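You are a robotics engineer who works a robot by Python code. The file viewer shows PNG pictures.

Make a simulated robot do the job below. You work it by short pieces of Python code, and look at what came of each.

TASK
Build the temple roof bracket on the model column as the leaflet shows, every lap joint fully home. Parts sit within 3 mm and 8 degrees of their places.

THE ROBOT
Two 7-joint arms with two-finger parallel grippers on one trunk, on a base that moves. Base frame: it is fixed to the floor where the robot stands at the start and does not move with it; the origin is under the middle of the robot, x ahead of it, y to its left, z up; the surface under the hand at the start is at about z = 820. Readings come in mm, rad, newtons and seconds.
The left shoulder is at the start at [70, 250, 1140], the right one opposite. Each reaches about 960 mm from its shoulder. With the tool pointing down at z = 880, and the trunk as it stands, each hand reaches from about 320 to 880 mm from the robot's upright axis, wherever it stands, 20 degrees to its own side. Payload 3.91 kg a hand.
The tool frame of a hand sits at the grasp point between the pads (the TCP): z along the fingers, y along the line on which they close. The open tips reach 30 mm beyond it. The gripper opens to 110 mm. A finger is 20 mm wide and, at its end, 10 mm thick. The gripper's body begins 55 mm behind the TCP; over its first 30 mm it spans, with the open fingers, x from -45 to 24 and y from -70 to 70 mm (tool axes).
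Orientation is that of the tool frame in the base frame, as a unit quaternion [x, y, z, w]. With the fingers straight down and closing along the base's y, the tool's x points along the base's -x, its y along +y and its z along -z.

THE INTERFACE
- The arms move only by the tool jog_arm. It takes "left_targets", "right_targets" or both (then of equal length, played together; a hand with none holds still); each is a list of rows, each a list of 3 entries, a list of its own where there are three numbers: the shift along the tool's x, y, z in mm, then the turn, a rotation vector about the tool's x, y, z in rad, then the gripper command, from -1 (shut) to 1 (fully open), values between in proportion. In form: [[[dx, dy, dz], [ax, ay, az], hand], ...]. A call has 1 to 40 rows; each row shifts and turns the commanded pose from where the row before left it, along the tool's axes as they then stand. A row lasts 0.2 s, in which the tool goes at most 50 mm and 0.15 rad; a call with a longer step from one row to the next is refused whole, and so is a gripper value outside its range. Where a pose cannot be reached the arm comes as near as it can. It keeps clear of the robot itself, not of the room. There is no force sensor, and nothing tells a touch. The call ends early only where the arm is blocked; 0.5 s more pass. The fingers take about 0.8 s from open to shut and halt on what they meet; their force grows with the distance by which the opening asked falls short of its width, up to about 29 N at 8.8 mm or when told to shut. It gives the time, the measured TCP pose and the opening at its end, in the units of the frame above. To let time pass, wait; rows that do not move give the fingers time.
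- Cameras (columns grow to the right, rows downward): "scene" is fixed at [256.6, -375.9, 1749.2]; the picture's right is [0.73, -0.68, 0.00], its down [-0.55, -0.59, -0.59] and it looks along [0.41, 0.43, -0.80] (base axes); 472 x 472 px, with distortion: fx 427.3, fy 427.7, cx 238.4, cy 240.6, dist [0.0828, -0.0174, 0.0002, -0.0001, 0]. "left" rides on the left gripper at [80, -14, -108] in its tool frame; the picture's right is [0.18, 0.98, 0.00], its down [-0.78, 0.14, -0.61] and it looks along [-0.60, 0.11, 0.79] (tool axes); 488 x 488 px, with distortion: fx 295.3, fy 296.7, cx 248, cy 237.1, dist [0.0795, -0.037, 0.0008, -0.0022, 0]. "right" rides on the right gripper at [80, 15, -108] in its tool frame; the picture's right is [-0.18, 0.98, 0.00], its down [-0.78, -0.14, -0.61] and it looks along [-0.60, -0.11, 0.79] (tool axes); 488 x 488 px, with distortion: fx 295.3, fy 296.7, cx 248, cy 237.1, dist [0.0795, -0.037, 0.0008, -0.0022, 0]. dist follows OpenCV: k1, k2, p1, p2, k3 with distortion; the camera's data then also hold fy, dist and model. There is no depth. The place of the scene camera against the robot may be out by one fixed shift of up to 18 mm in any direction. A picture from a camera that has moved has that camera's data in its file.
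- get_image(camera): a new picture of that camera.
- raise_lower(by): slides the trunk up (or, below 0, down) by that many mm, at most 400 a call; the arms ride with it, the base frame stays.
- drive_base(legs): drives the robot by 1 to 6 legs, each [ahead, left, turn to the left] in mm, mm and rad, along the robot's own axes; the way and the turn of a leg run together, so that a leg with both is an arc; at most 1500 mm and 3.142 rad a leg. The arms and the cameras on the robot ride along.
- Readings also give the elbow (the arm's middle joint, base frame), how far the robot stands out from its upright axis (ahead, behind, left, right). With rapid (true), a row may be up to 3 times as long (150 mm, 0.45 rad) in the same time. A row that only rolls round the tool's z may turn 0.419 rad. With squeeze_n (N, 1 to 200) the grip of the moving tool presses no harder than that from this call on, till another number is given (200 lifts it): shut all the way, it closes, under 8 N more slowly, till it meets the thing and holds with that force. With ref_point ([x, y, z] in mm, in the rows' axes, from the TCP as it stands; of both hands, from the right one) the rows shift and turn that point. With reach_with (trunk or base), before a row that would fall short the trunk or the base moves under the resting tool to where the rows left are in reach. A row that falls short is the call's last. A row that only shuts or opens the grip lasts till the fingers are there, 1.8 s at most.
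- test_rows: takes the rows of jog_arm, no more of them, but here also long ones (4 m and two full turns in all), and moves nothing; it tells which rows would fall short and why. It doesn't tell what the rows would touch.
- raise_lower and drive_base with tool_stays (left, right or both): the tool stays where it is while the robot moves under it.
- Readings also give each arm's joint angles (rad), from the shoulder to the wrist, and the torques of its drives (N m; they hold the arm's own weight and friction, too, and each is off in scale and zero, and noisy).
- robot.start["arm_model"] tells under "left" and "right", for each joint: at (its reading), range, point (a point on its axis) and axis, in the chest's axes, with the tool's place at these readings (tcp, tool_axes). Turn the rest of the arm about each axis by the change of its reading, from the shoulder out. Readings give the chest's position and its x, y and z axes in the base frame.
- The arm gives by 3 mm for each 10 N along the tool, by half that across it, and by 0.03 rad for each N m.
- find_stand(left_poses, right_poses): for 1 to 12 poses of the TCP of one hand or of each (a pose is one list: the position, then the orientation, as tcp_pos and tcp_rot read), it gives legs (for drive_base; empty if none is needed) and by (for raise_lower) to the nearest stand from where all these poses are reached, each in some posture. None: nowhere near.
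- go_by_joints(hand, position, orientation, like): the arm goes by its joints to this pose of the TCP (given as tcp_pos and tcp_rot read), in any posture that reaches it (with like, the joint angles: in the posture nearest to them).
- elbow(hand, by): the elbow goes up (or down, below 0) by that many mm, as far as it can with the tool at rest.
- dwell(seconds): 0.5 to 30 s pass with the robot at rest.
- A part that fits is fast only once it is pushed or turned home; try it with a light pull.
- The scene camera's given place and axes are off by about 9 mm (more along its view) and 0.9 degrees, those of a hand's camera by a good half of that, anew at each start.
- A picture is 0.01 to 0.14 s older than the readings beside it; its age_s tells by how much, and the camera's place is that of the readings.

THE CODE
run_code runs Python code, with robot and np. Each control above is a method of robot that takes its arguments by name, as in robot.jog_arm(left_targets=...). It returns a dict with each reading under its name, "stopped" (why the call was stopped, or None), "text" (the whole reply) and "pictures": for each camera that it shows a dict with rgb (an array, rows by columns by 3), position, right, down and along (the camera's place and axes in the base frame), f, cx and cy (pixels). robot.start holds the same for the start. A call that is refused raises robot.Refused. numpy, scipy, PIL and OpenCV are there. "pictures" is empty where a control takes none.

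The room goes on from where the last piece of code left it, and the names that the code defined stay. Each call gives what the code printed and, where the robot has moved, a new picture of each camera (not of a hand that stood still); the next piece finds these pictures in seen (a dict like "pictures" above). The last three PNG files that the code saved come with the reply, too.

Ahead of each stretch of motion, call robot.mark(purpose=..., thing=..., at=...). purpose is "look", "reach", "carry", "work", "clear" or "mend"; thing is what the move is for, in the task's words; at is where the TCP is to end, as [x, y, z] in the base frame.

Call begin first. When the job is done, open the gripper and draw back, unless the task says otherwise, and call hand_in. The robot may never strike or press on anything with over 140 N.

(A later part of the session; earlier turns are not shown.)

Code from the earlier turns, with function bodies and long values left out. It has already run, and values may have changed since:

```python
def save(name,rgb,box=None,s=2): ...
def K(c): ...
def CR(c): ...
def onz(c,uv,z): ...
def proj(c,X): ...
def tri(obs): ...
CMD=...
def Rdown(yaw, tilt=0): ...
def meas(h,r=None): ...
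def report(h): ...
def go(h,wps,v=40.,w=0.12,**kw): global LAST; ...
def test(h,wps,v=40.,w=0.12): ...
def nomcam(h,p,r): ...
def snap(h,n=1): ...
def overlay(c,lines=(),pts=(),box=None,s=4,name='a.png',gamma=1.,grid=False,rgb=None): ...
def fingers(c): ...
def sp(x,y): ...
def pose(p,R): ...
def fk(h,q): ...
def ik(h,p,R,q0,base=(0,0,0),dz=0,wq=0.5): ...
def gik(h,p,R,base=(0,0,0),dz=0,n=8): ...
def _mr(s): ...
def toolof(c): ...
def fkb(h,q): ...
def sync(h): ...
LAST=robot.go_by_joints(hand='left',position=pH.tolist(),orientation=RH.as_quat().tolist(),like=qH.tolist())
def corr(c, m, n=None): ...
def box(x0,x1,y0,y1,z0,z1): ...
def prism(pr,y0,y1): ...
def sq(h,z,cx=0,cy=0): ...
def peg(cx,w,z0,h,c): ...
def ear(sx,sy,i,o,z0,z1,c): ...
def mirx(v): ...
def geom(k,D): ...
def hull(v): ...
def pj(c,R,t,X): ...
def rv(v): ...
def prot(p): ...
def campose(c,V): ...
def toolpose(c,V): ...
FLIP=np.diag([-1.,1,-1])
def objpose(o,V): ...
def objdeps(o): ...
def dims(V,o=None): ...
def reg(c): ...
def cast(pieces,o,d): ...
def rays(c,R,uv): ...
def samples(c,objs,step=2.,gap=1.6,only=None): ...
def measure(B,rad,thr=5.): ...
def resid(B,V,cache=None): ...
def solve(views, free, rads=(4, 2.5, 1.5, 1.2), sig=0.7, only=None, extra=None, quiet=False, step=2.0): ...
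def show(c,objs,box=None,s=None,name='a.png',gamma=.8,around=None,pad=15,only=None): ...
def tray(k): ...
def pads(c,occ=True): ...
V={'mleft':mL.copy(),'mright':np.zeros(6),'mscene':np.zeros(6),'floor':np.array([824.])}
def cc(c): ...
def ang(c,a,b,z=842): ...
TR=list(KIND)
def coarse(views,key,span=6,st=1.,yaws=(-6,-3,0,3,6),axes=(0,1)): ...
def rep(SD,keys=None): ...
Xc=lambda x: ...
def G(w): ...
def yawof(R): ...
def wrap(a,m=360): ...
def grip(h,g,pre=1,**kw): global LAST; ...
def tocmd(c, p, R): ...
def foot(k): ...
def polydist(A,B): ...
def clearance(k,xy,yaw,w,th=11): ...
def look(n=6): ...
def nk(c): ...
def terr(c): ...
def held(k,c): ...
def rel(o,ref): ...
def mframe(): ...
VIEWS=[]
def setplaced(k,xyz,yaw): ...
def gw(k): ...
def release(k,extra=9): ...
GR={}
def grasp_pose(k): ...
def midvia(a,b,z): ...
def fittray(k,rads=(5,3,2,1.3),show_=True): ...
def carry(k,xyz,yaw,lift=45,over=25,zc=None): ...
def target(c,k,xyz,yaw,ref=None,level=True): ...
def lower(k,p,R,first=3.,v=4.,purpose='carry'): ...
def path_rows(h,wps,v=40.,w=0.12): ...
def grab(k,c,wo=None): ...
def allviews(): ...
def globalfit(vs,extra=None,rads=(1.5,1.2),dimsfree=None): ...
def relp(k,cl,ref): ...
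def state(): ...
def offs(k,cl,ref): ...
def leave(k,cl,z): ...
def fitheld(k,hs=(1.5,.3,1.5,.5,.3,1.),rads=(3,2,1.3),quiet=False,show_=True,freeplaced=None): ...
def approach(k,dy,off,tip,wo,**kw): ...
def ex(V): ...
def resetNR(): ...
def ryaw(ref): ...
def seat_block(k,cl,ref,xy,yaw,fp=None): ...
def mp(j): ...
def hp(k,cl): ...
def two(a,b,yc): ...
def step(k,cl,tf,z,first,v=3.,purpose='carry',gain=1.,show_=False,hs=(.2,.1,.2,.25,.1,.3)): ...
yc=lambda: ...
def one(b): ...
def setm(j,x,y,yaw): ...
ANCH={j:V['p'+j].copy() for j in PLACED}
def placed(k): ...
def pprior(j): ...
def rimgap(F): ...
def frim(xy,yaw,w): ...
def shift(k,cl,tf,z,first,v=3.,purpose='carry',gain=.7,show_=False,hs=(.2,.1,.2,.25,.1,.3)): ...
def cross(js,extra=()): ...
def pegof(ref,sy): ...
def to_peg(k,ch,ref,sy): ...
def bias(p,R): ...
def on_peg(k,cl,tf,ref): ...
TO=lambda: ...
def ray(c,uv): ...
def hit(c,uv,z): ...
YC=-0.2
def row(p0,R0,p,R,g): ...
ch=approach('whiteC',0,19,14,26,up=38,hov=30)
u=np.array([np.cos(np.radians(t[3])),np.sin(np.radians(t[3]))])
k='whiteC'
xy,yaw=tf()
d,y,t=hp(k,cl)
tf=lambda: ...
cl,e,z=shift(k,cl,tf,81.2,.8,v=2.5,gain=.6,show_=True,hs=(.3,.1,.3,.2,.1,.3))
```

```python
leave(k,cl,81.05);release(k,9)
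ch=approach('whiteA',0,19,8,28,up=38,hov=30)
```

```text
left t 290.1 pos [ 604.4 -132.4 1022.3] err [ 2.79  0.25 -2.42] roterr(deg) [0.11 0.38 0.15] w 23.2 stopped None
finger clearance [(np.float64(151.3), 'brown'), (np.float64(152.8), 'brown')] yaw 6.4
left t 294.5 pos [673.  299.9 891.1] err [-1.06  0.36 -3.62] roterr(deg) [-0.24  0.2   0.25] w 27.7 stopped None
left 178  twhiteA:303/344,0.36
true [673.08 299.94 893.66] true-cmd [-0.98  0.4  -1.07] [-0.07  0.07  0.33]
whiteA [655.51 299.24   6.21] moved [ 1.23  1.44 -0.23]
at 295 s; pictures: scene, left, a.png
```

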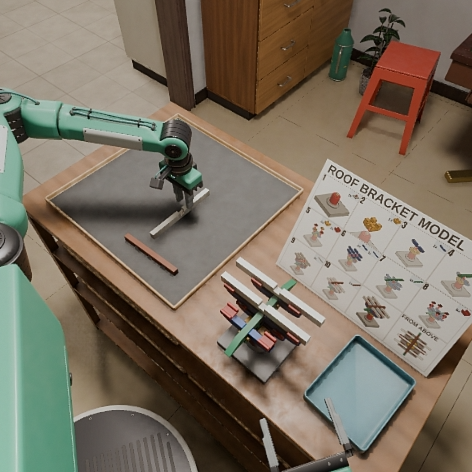

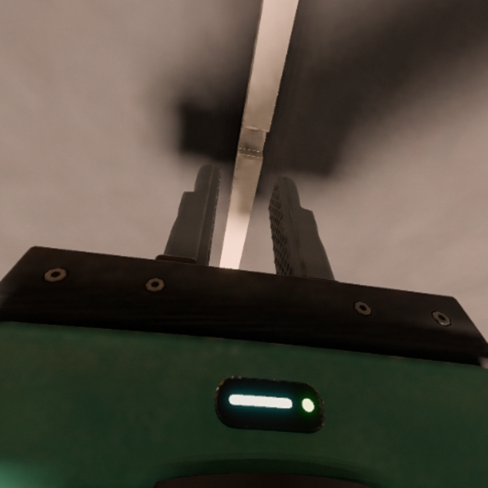

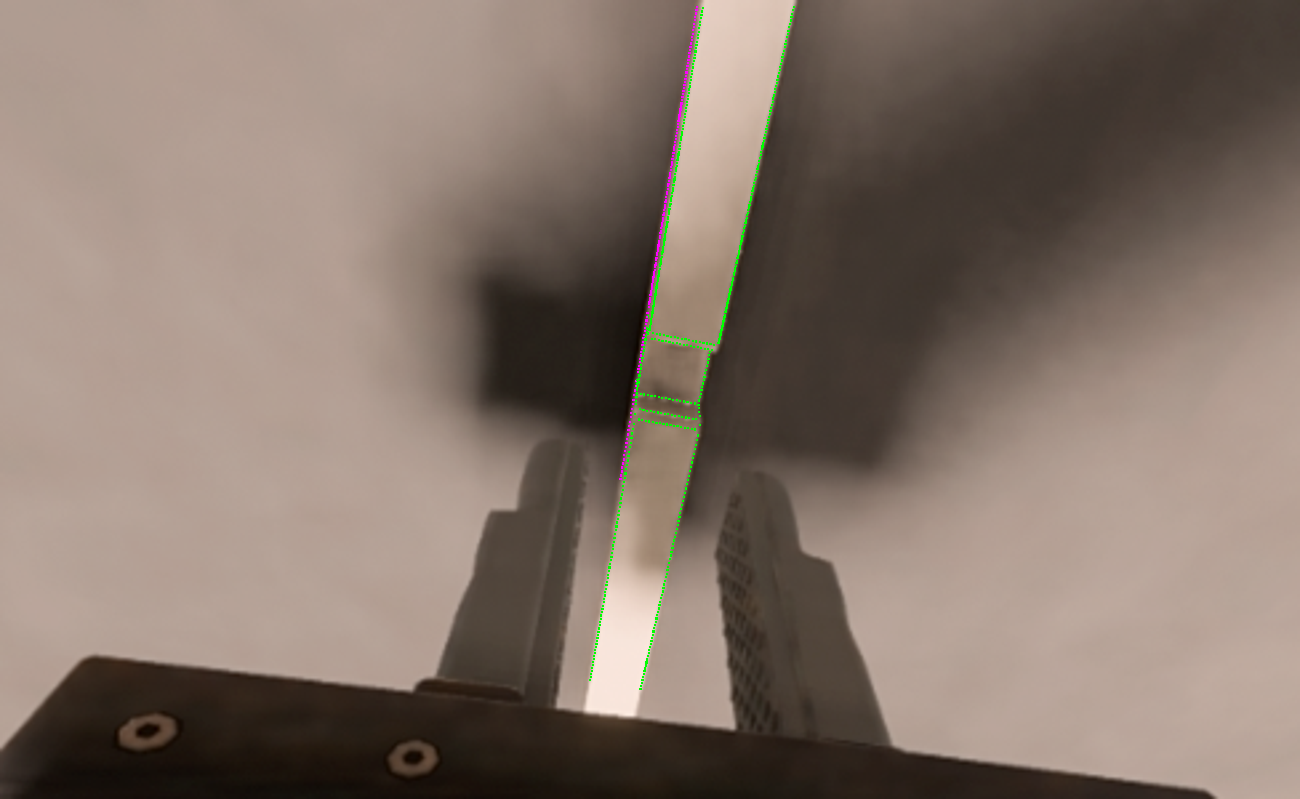

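```python
k='whiteA';c2=grab(k,ch)
def ycA():
    B,C=mp('whiteB'),mp('whiteC');return B[1]-.6*(C[1]-B[1])
tf=lambda:two('r2','r5',ycA());xy,yaw=tf();print(xy,yaw)
carry(k,[xy[0],xy[1],95],yaw,lift=50,over=32)
cl,cr,d,a=fitheld(k,hs=(1.,.3,.8,.4,.3,.5),rads=(4,3,2,1.3),quiet=True);d,y,t=hp(k,cl);print('hover off',d[:2]-tf()[0],d[2],y-tf()[1],t)
print(mp('whiteB'),mp('whiteC'),mp('r2'),mp('r5'))
```

```text
left t 295.8 pos [674.2 301.6 863. ] err [-1.18  0.69 -2.79] roterr(deg) [-0.31  0.4   0.19] w 27.7 stopped None
true [675.01 301.9  864.92] true-cmd [-0.37  0.99 -0.87] [-0.19  0.2   0.27]
edges found 0.88
left t 296.4 pos [674.6 301.1 862.9] err [-0.78  0.19 -2.89] roterr(deg) [-0.31  0.4   0.19] w 12.9 stopped None
expected in hand [-19.58   0.2  -38.24  -0.1    0.    -0.14]
[-47.59  -0.94] -92.3795946144095
left t 301.4 pos [ 509.  -144.8 1032.5] err [ 2.74 -0.78 -1.5 ] roterr(deg) [0.01 0.2  0.45] w 12.9 stopped None
joints [1.614, 0.511, -1.407, 2.007, 1.682, -1.721, 0.419]
in hand [-19.84  -0.01 -37.53  -0.07  -0.05  -0.52] | on model [-48.07  -1.29  95.83] [ -0.51  -0.36 -92.19]
true [ 507.02 -144.05 1033.87] true-cmd [ 0.76 -0.03 -0.13] [-0.02  0.08  0.35]
hover off [-0.36 -0.67] 95.82684169823472 -0.5143145186765281 0.5540991084300292
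[-1.06 -0.16 80.99] [47.31  0.61 81.16] [-46.3   46.91  71.1 ] [-49.1  -48.67  71.15]
at 301 s; pictures: scene, left, a.png, b.png
```

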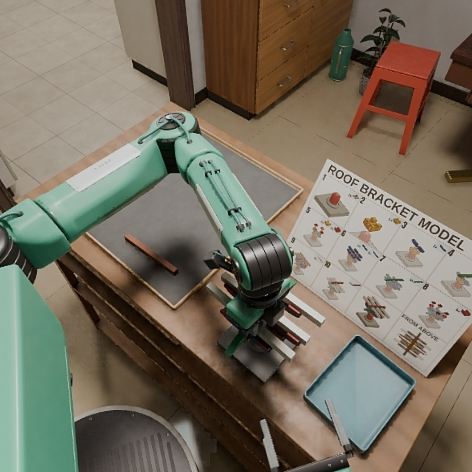

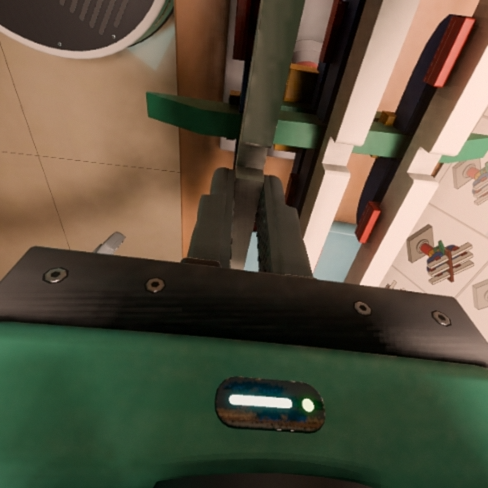

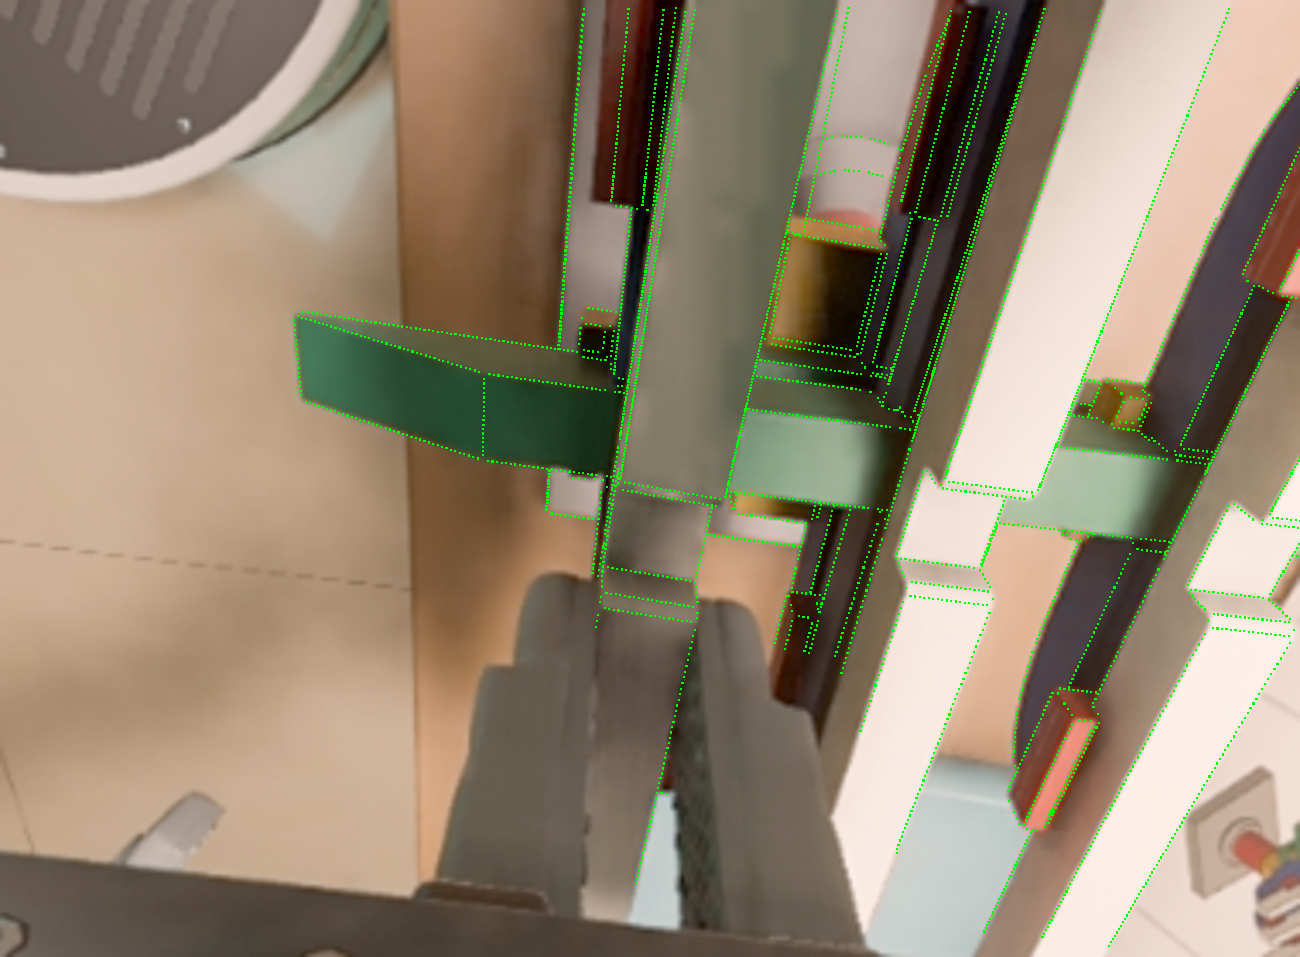

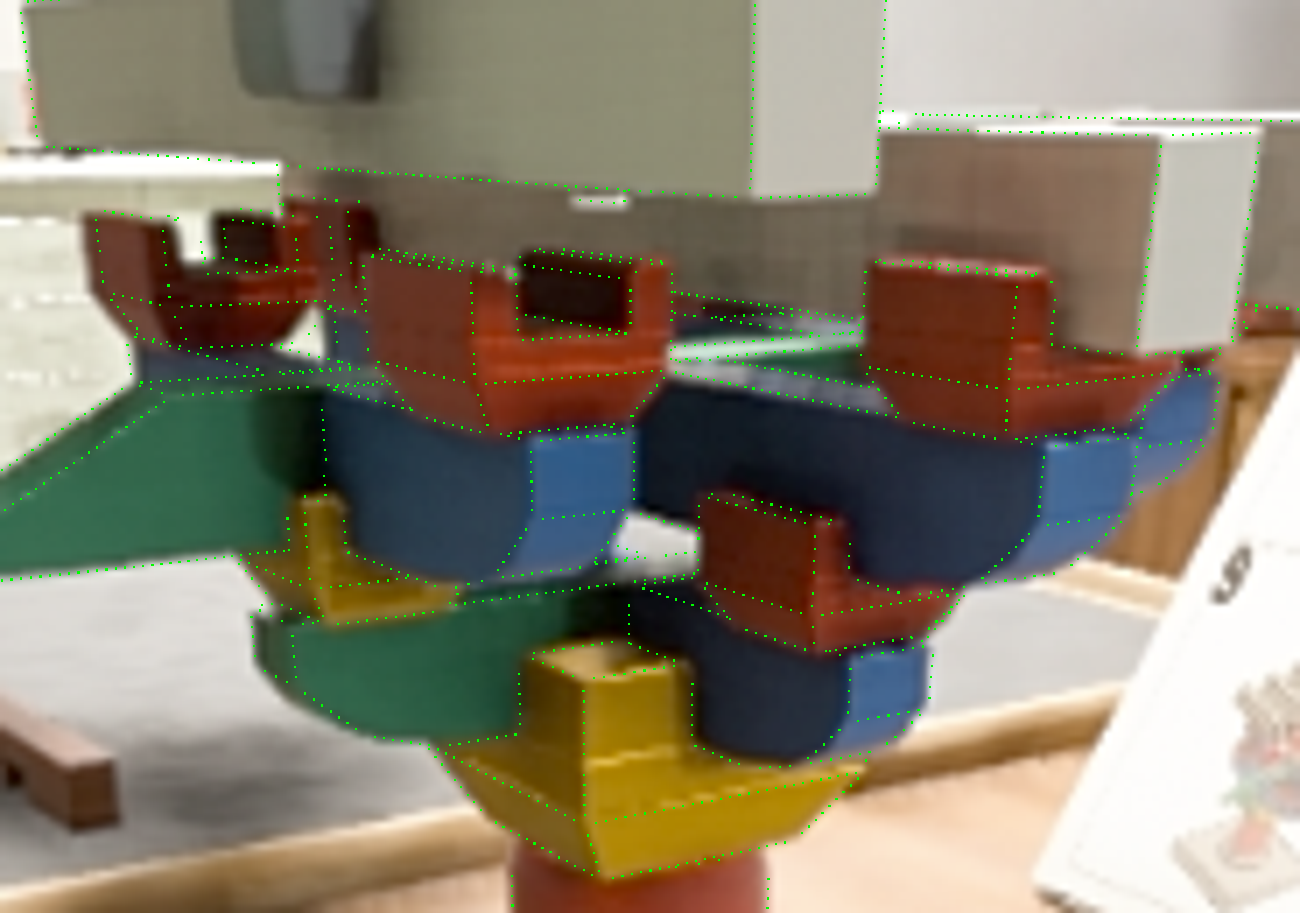

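```python
setm('r2',-49.2,47.2,-90);ANCH['r2']=V['pr2'].copy()
for i in range(2):
    cl,cr,d,a=fitheld(k,hs=(.5,.2,.5,.3,.3,.3),rads=(2,1.5,1.2),quiet=True,show_=i==1);d,y,t=hp(k,cl);print('hover off',d[:2]-tf()[0],d[2],y-tf()[1],t,tf())
    print(mp('whiteB'),mp('whiteC'),mp('r2'),mp('r5'),mp('blueA'),V['pblueA'][3]-V['col'][3],V['pr2'][3]-V['col'][3],V['pr5'][3]-V['col'][3])
```

```text
in hand [-19.85  -0.02 -37.5   -0.06  -0.09  -0.52] | on model [-47.98  -1.26  95.84] [ -0.58  -0.29 -92.2 ]
true [ 507.13 -144.01 1033.86] true-cmd [ 0.88  0.01 -0.14] [-0.03  0.12  0.33]
hover off [ 1.04 -0.65] 95.8406486570484 -2.14284077999487 0.5537469116554026 (array([-49.02,  -0.61]), np.float64(-90.06012977707543))
[-0.98 -0.14 80.98] [47.36  0.62 81.14] [-48.96  46.92  71.09] [-49.07 -48.67  71.16] [-49.07  -0.91  51.01] -89.84634084734306 -89.7838168343046 -89.9673902743326
in hand [-19.85  -0.03 -37.5   -0.05  -0.12  -0.51] | on model [-47.97  -1.26  95.85] [ -0.61  -0.25 -92.2 ]
true [ 507.16 -144.01 1033.87] true-cmd [ 0.9   0.01 -0.14] [-0.03  0.13  0.33]
hover off [ 1.03 -0.66] 95.84931739820343 -2.1397141743272385 0.5492631954125784 (array([-49. ,  -0.6]), np.float64(-90.05888651737507))
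[-0.97 -0.14 80.98] [47.38  0.62 81.13] [-48.95  46.9   71.09] [-49.05 -48.67  71.16] [-49.06  -0.92  51.02] -89.84375214485375 -89.77381627744842 -89.95519910242912
at 301 s; pictures: a.png, b.png
```

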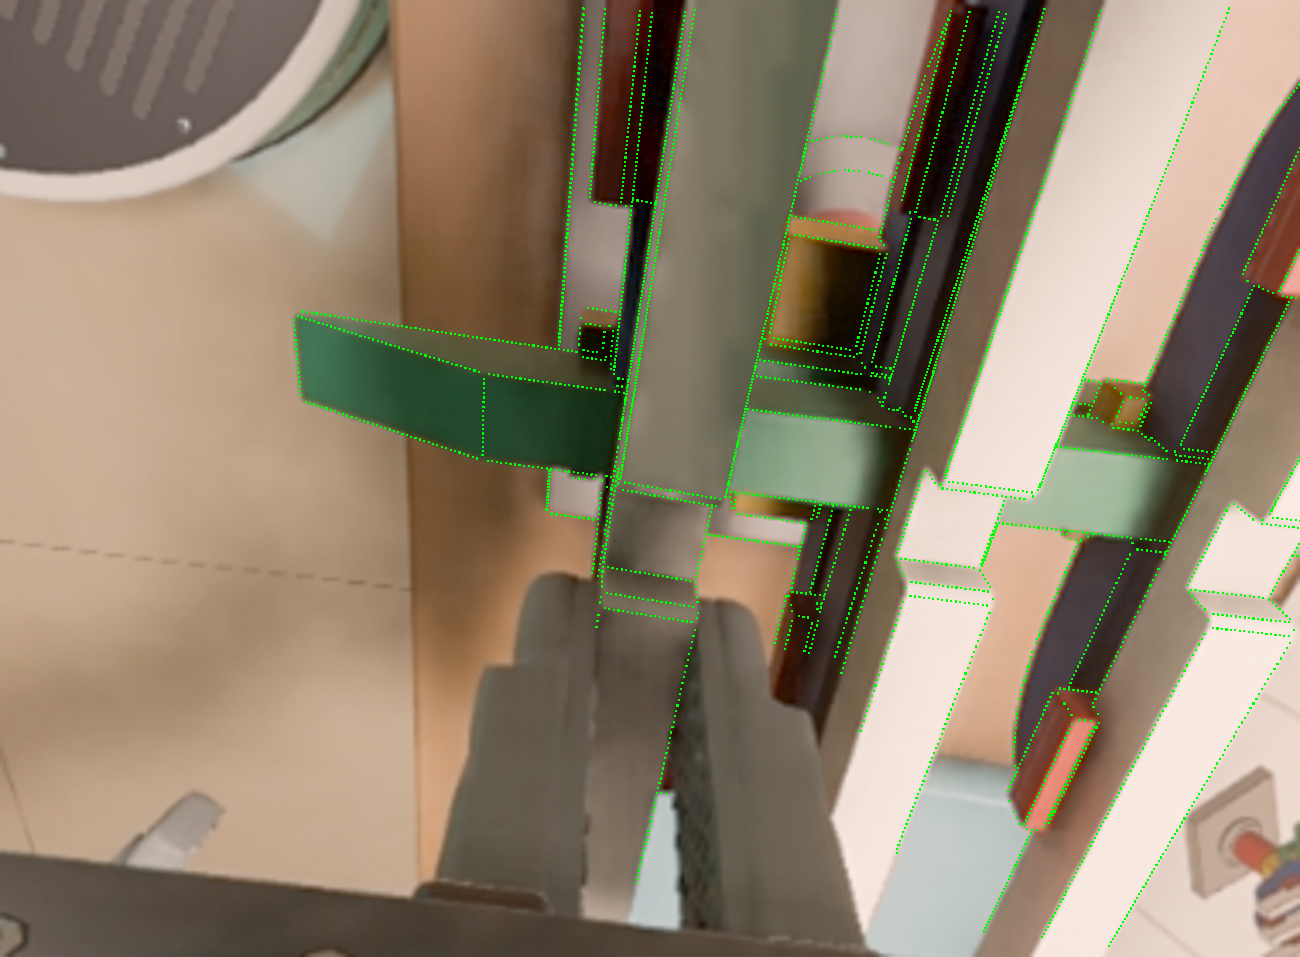

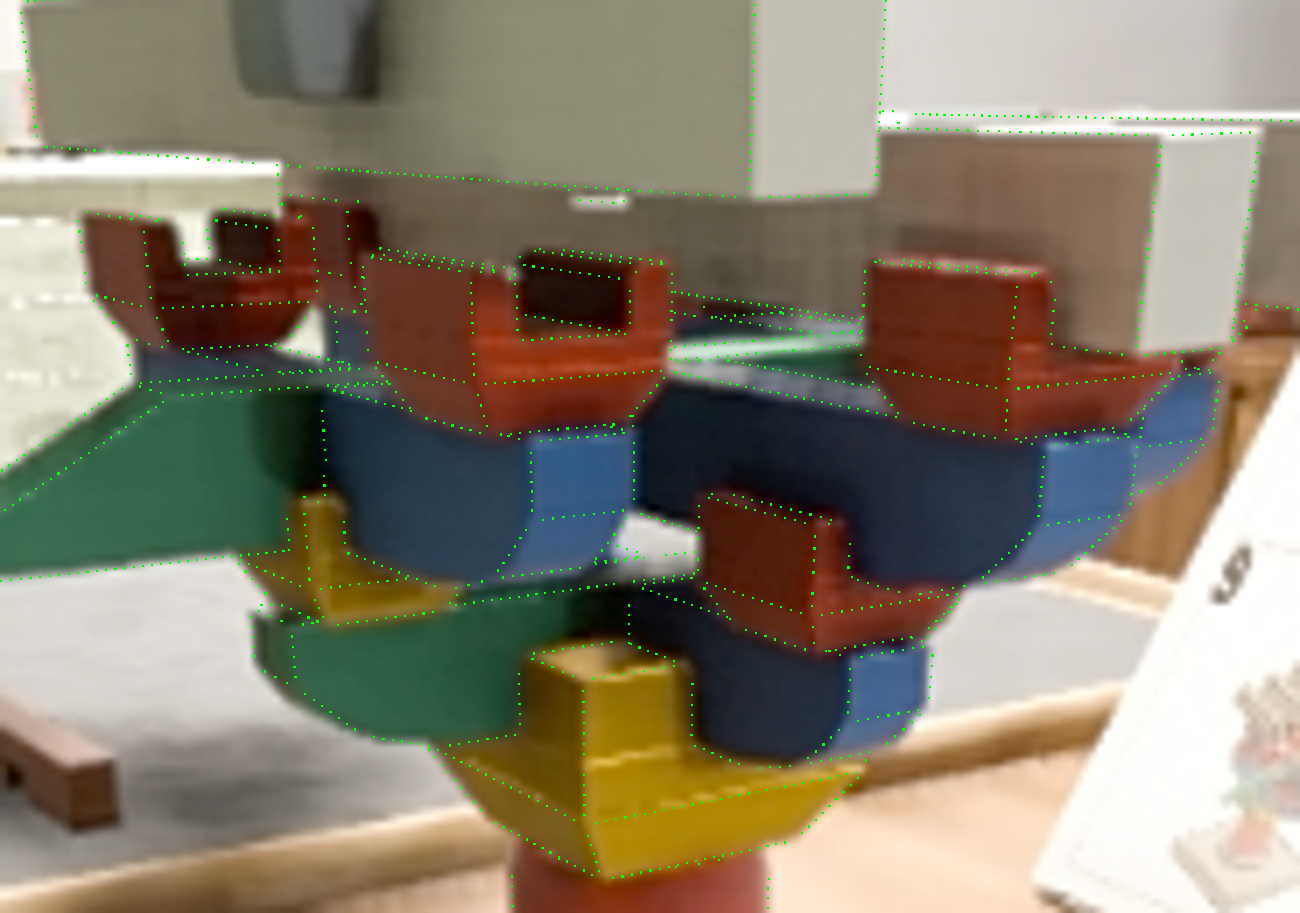

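```python
cl,e,z=step(k,cl,tf,89.3,3.5,gain=.9,show_=True,hs=(.3,.1,.3,.2,.1,.3))
print(mp('whiteB'),mp('whiteC'),mp('r2'),mp('r5'))
```

```text
left t 302.5 pos [ 508.  -144.6 1025.8] err [ 2.13 -0.77 -1.46] roterr(deg) [-0.12 -0.24  0.38] w 12.9 stopped None
in hand [-19.81   0.03 -37.55  -0.13  -0.15  -0.58] | on model [-49.03  -1.13  88.57] [ -0.07  -0.09 -90.38]
true [ 506.55 -144.25 1026.46] true-cmd [ 0.68 -0.41 -0.8 ] [-0.05  0.02  0.3 ]
>> whiteA off [ 0.07 -0.52] yaw off -0.36 z 88.57 pitch 0.1
[-1.   -0.16 81.05] [47.34  0.58 81.09] [-49.09  46.81  71.  ] [-49.11 -48.71  71.1 ]
at 303 s; pictures: scene, left, a.png, b.png
```

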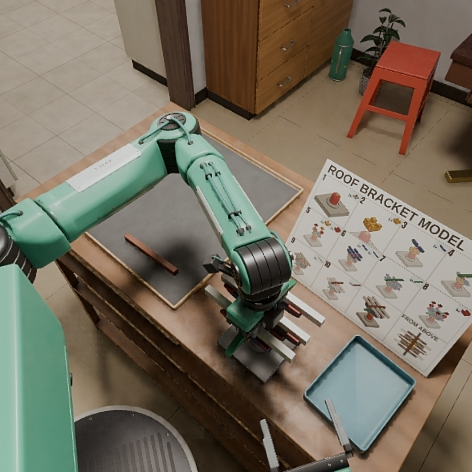

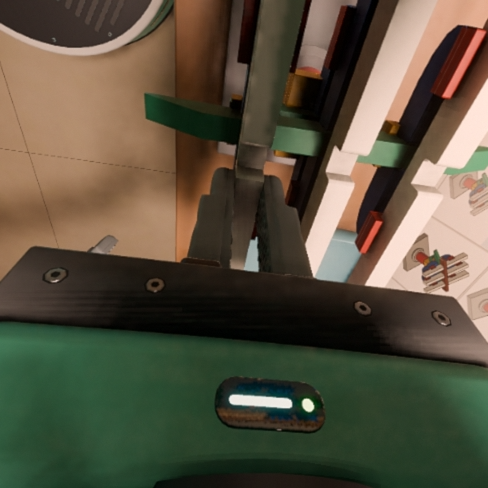

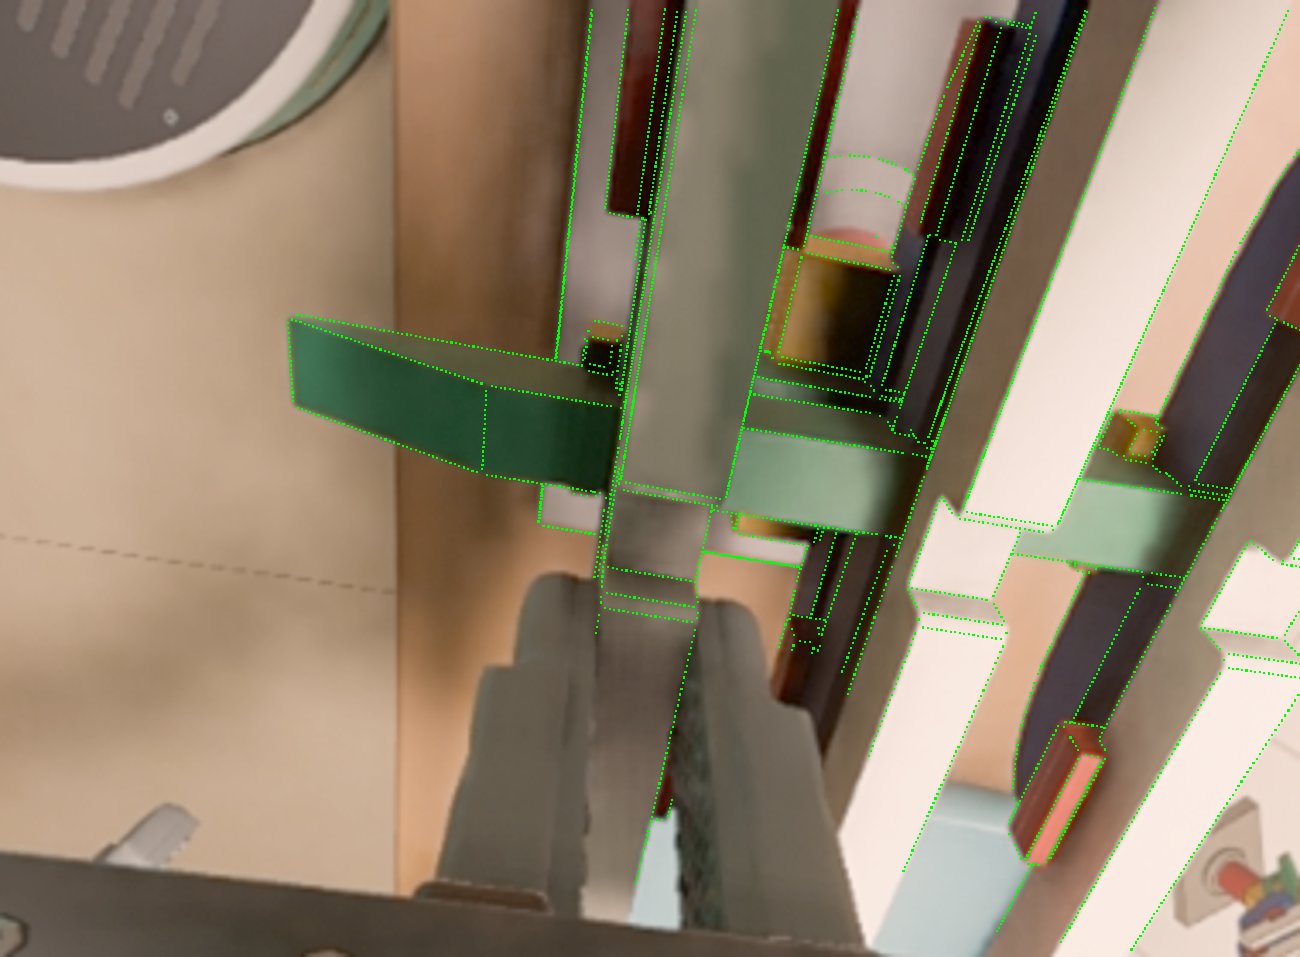

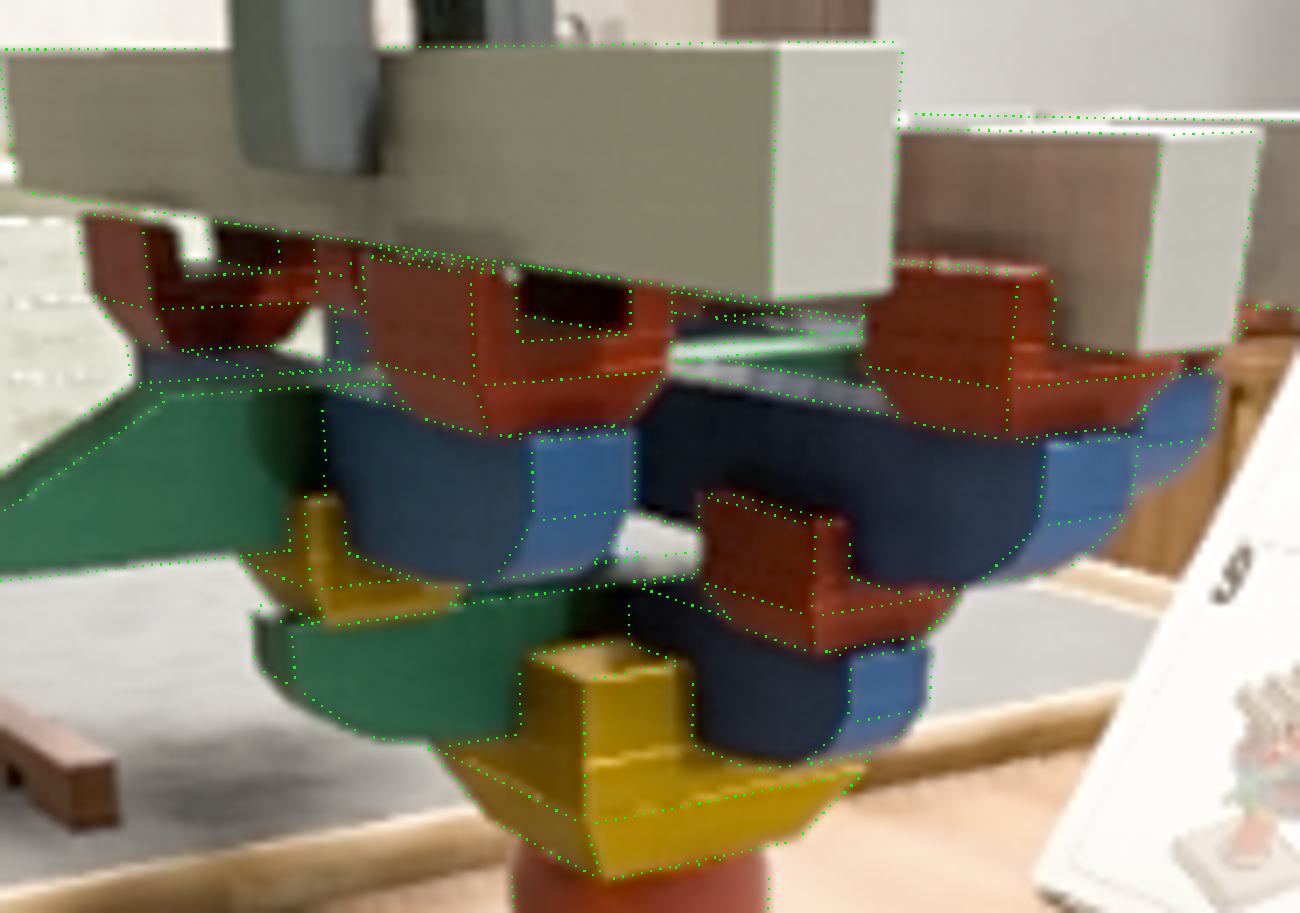

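```python
cl,e,z=shift(k,cl,tf,81.4,.6,v=2.5,gain=.4,show_=True,hs=(.3,.1,.3,.2,.1,.3))
print(mp('whiteB'),mp('whiteC'),mp('r2'),mp('r5'))
```

```text
left t 303.8 pos [ 507.4 -144.4 1017.8] err [ 1.49 -0.78 -2.29] roterr(deg) [-0.05 -0.16 -0.03] w 12.9 stopped None
in hand [-19.84   0.05 -37.56  -0.1   -0.17  -0.48] | on model [-48.94  -0.96  81.21] [  0.04  -0.05 -90.33]
true [ 506.56 -144.1  1019.11] true-cmd [ 0.65 -0.48 -0.97] [-0.05 -0.04  0.06]
>> whiteA off [ 0.04 -0.34] yaw off -0.22 z 81.21 pitch 0.0
[-1.08 -0.17 81.05] [47.28  0.58 81.11] [-48.89  46.89  70.98] [-49.08 -48.79  71.03]
at 304 s; pictures: scene, left, a.png, b.png
```

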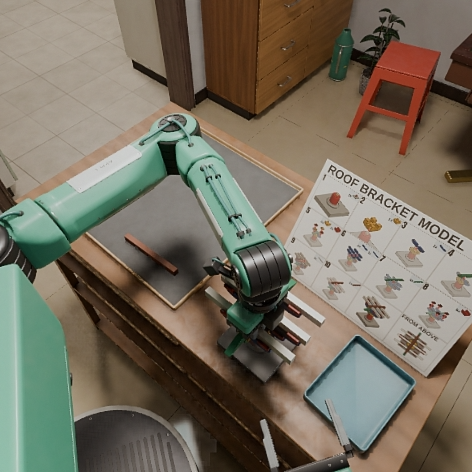

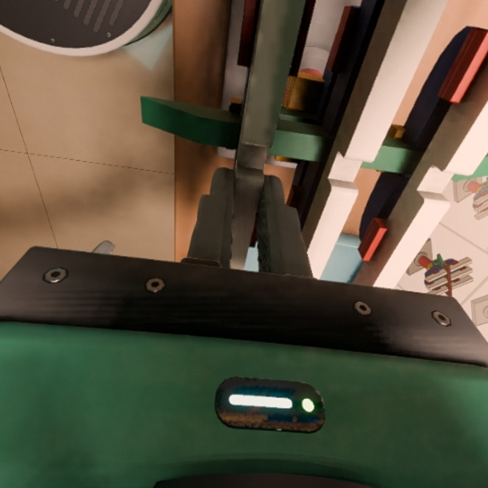

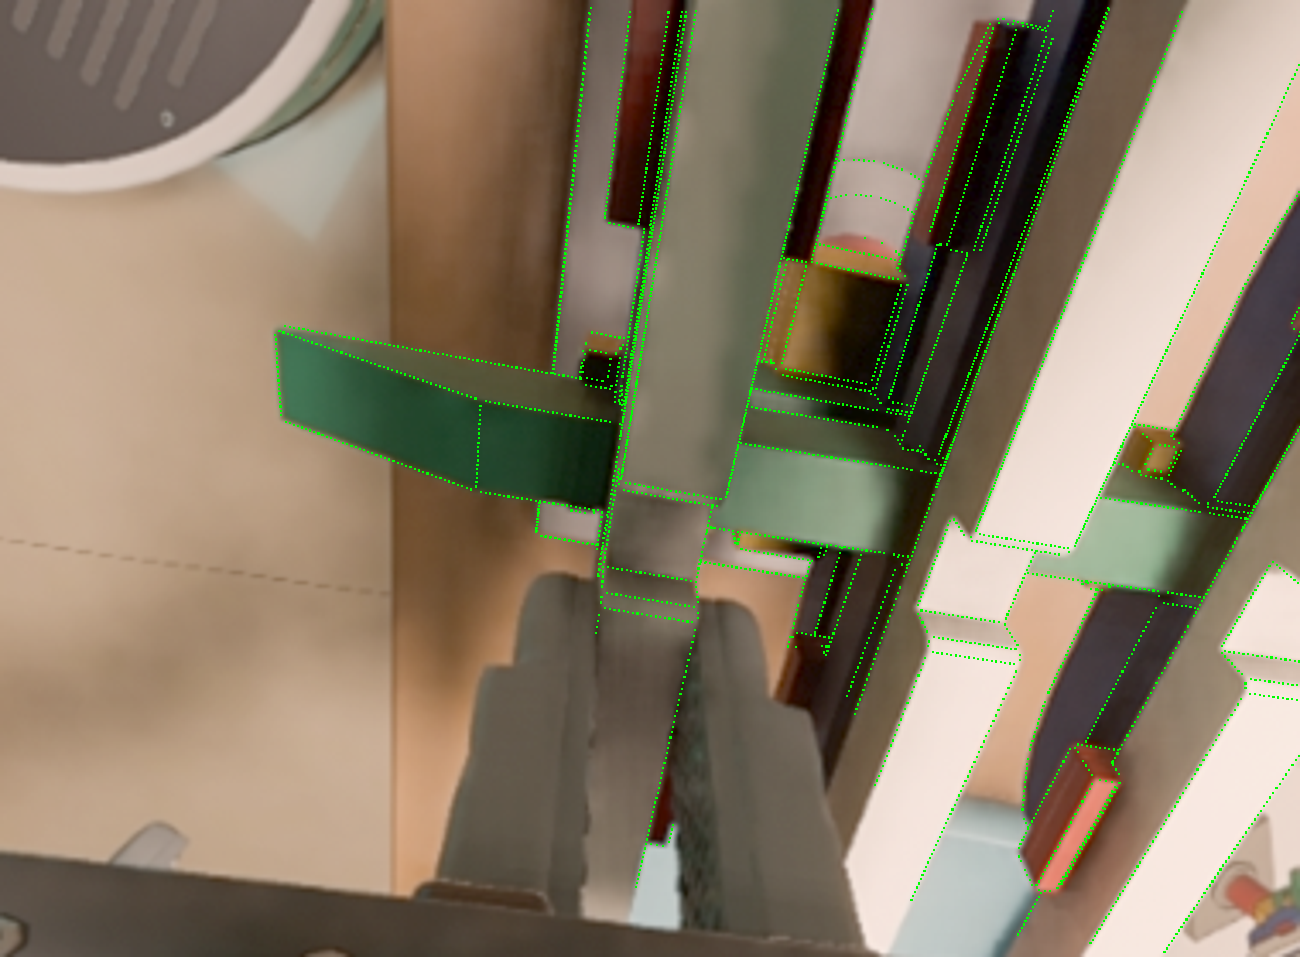

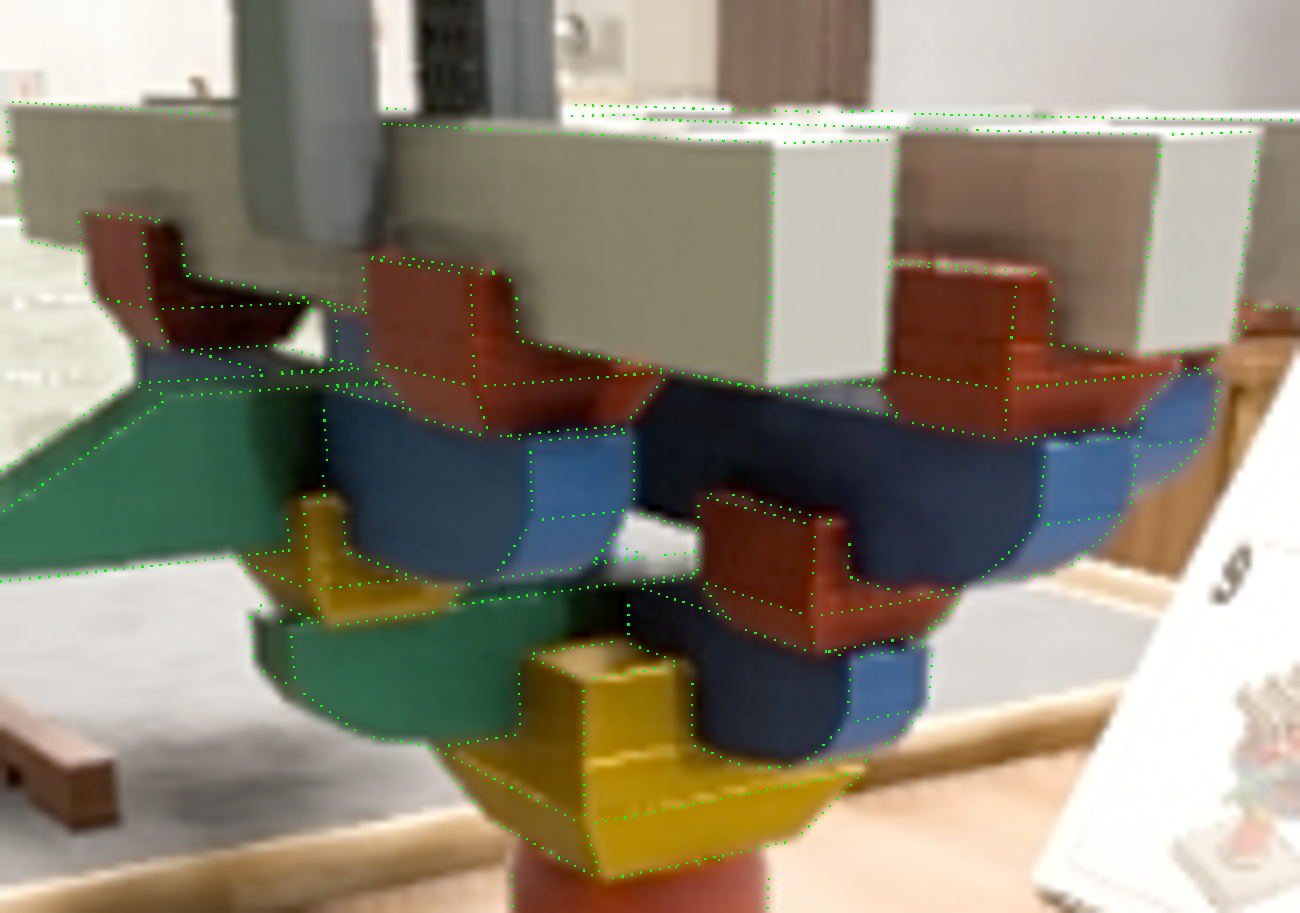

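```python
leave(k,cl,81.05);release(k,9)
GR['brown']=dict(dy=0,off=24,tip=8,wo=28);pg,Rg,yaw=grasp_pose('brown');print(pg,yaw)
p0,R0=CMD['left'][:2]
rows=[row(p0,R0,p0+[0,0,38],R0,0),row(p0+[0,0,38],R0,pg+[0,0,55],Rg,0),row(pg+[0,0,55],Rg,pg,Rg,0)]
tx=robot.test_rows(left_targets=rows)['text'];print(tx)
assert 'every row is in reach' in tx
ch=approach('brown',0,24,8,28,up=45,hov=30);print(LAST['left_joint angles'])
```

```text
left t 304.7 pos [ 507.7 -142.7 1018.5] err [ 1.79  0.92 -1.59] roterr(deg) [-0.05  0.01 -0.03] w 23.0 stopped None
[513.57 217.18 864.72] -81.37685583039736
every row is in reach
Traceback (most recent call last):
  File "code103", line 8, in <module>
    ch=approach('brown',0,24,8,28,up=45,hov=30);print(LAST['left_joint angles'])
  File "code50", line 25, in approach
    V['t'+k][3]+=dy;return _app(k,0,off,tip,wo,**kw)
                           ~~~~^^^^^^^^^^^^^^^^^^^^^
  File "code38", line 31, in approach
    print('finger clearance',clearance(k,pg[:2],yaw,wo),'yaw',round(yaw,1))
                             ~~~~~~~~~^^^^^^^^^^^^^^^^^
  File "code29", line 20, in clearance
    out.append(min((round(polydist(F,foot(j)),1),j) for j in TR if j!=k))
               ~~~^^^^^^^^^^^^^^^^^^^^^^^^^^^^^^^^^^^^^^^^^^^^^^^^^^^^^^
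ValueError: min() iterable argument is empty
at 305 s; pictures: scene, left
```

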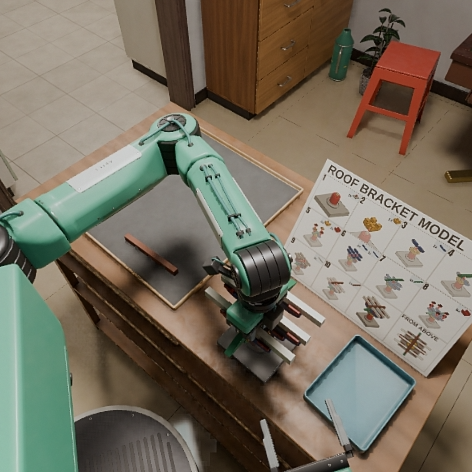

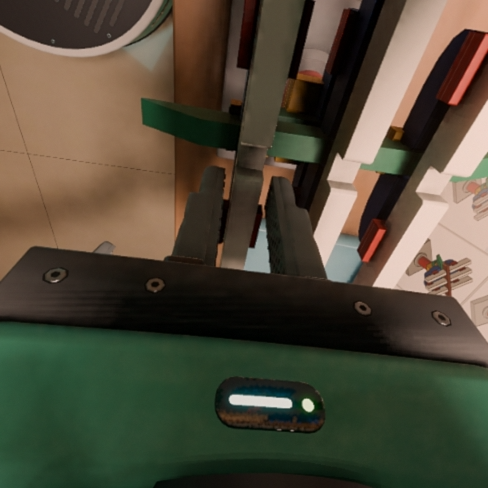

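```python
_cl=clearance
def clearance(k,xy,yaw,w,th=11): return _cl(k,xy,yaw,w,th) if len(TR)>1 else None
ch=approach('brown',0,24,8,28,up=45,hov=30);print(LAST['left_joint angles'])
```

```text
finger clearance None yaw -81.4
left t 308.7 pos [514.3 215.  893.6] err [-0.17 -1.78 -1.12] roterr(deg) [0.14 0.44 0.29] w 27.8 stopped None
left 190  tbrown:276/283,0.31 trim:202/238,0.54
true [514.3  216.28 895.06] true-cmd [-0.18 -0.49  0.33] [-0.01  0.46  0.27]
brown [510.37 240.73 -81.49] moved [ 0.4  -0.18 -0.11]
[1.239, 1.616, -1.48, 2.431, 1.398, -1.405, -0.168]
at 309 s; pictures: scene, left, a.png
```

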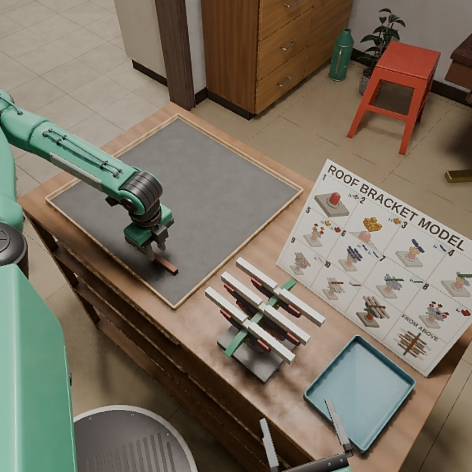

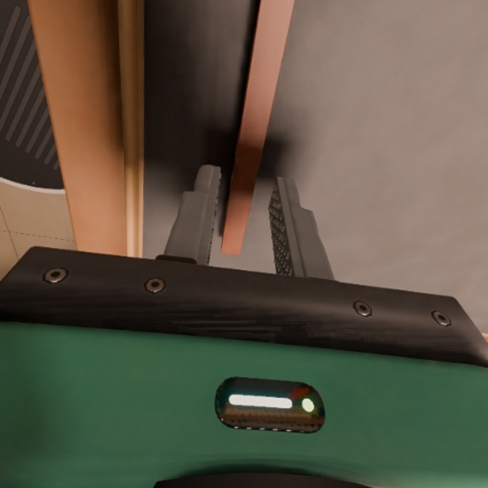

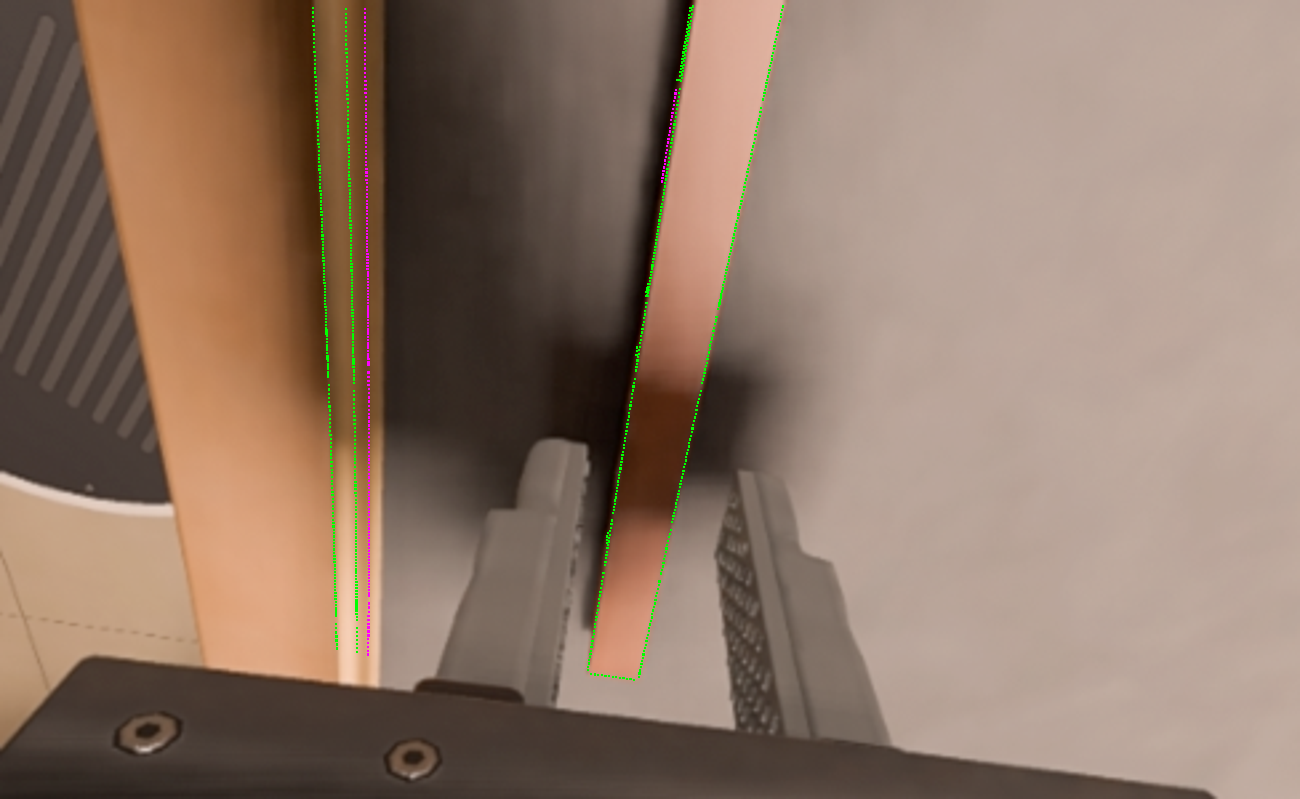

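```python
k='brown';c2=grab(k,ch)
tf=cross(['whiteA','whiteB','whiteC']);xy,yaw=tf();print(xy,yaw)
_go=go
def go(h,wps,v=40.,w=.12,**kw):
    rows,out=path_rows(h,wps,v,w);Rm,tm=mframe();hh=V['h'+k];low=1e9
    for o in out[:-4]:
        U=o[1].as_matrix()@FLIP;Q=np.array([o[0]+U@(hh[:3]+[s,0,0]) for s in np.linspace(-90,90,19)]);Q=(Q-tm)@Rm
        m=(np.abs(Q[:,0])<75)&(np.abs(Q[:,1])<135)&(np.abs(Q[:,1])>12)
        if m.any(): low=min(low,Q[m,2].min())
    print('lowest over the whites',low);assert low>115
    return _go(h,wps,v,w,**kw)
try: carry(k,[xy[0],xy[1],107.5],yaw,lift=65,over=26)
finally: go=_go
cl,cr,d,a=fitheld(k,hs=(1.2,.3,.8,.4,.3,.5),rads=(4,3,2,1.3),quiet=True,show_=False);d,y,t=hp(k,cl);print('hover off',d[:2]-tf()[0],d[2],y-tf()[1],t)
print([mp(j) for j in ['whiteA','whiteB','whiteC']])
vl,vr=VIEWS[-1];show(cl,vl[1],name='a.png',box=(60,0,440,280),gamma=.6);show(cr,vr[1],name='b.png',box=(130,20,330,140),gamma=.7)
```

```text
left t 309.9 pos [512.1 217.7 863.6] err [-2.    0.22 -0.79] roterr(deg) [0.09 0.22 0.52] w 27.8 stopped None
true [512.65 217.42 864.4 ] true-cmd [-1.45 -0.06  0.01] [0.17 0.09 0.51]
edges found 0.9
left t 310.5 pos [512.1 216.  863. ] err [-2.   -1.48 -1.39] roterr(deg) [0.09 0.22 0.11] w 12.8 stopped None
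expected in hand [-23.3    0.2  -37.73  -0.1    0.    -0.12]
[-0.91 -0.18] 0.9131651572702444
lowest over the whites 134.69440320973354
left t 315.0 pos [ 576.5 -117.5 1044.3] err [ 1.59 -1.03 -1.69] roterr(deg) [-0.2   0.25  0.39] w 12.8 stopped None
joints [1.656, 0.621, -1.436, 1.908, 1.7, -1.712, 1.84]
in hand [-23.57   0.11 -37.24  -0.13  -0.04  -0.24] | on model [ -2.15  -1.42 108.08] [-0.4   0.11  0.88]
true [ 575.08 -116.95 1045.69] true-cmd [ 0.17 -0.48 -0.3 ] [-0.24  0.23  0.2 ]
hover off [-1.37 -1.27] 108.08427316002042 0.37364151264641854 -0.10969665279074053
[array([-48.83,  -0.51,  81.06]), array([-0.97, -0.28, 81.07]), array([47.48,  0.34, 81.2 ])]
at 315 s; pictures: scene, left, a.png, b.png
```

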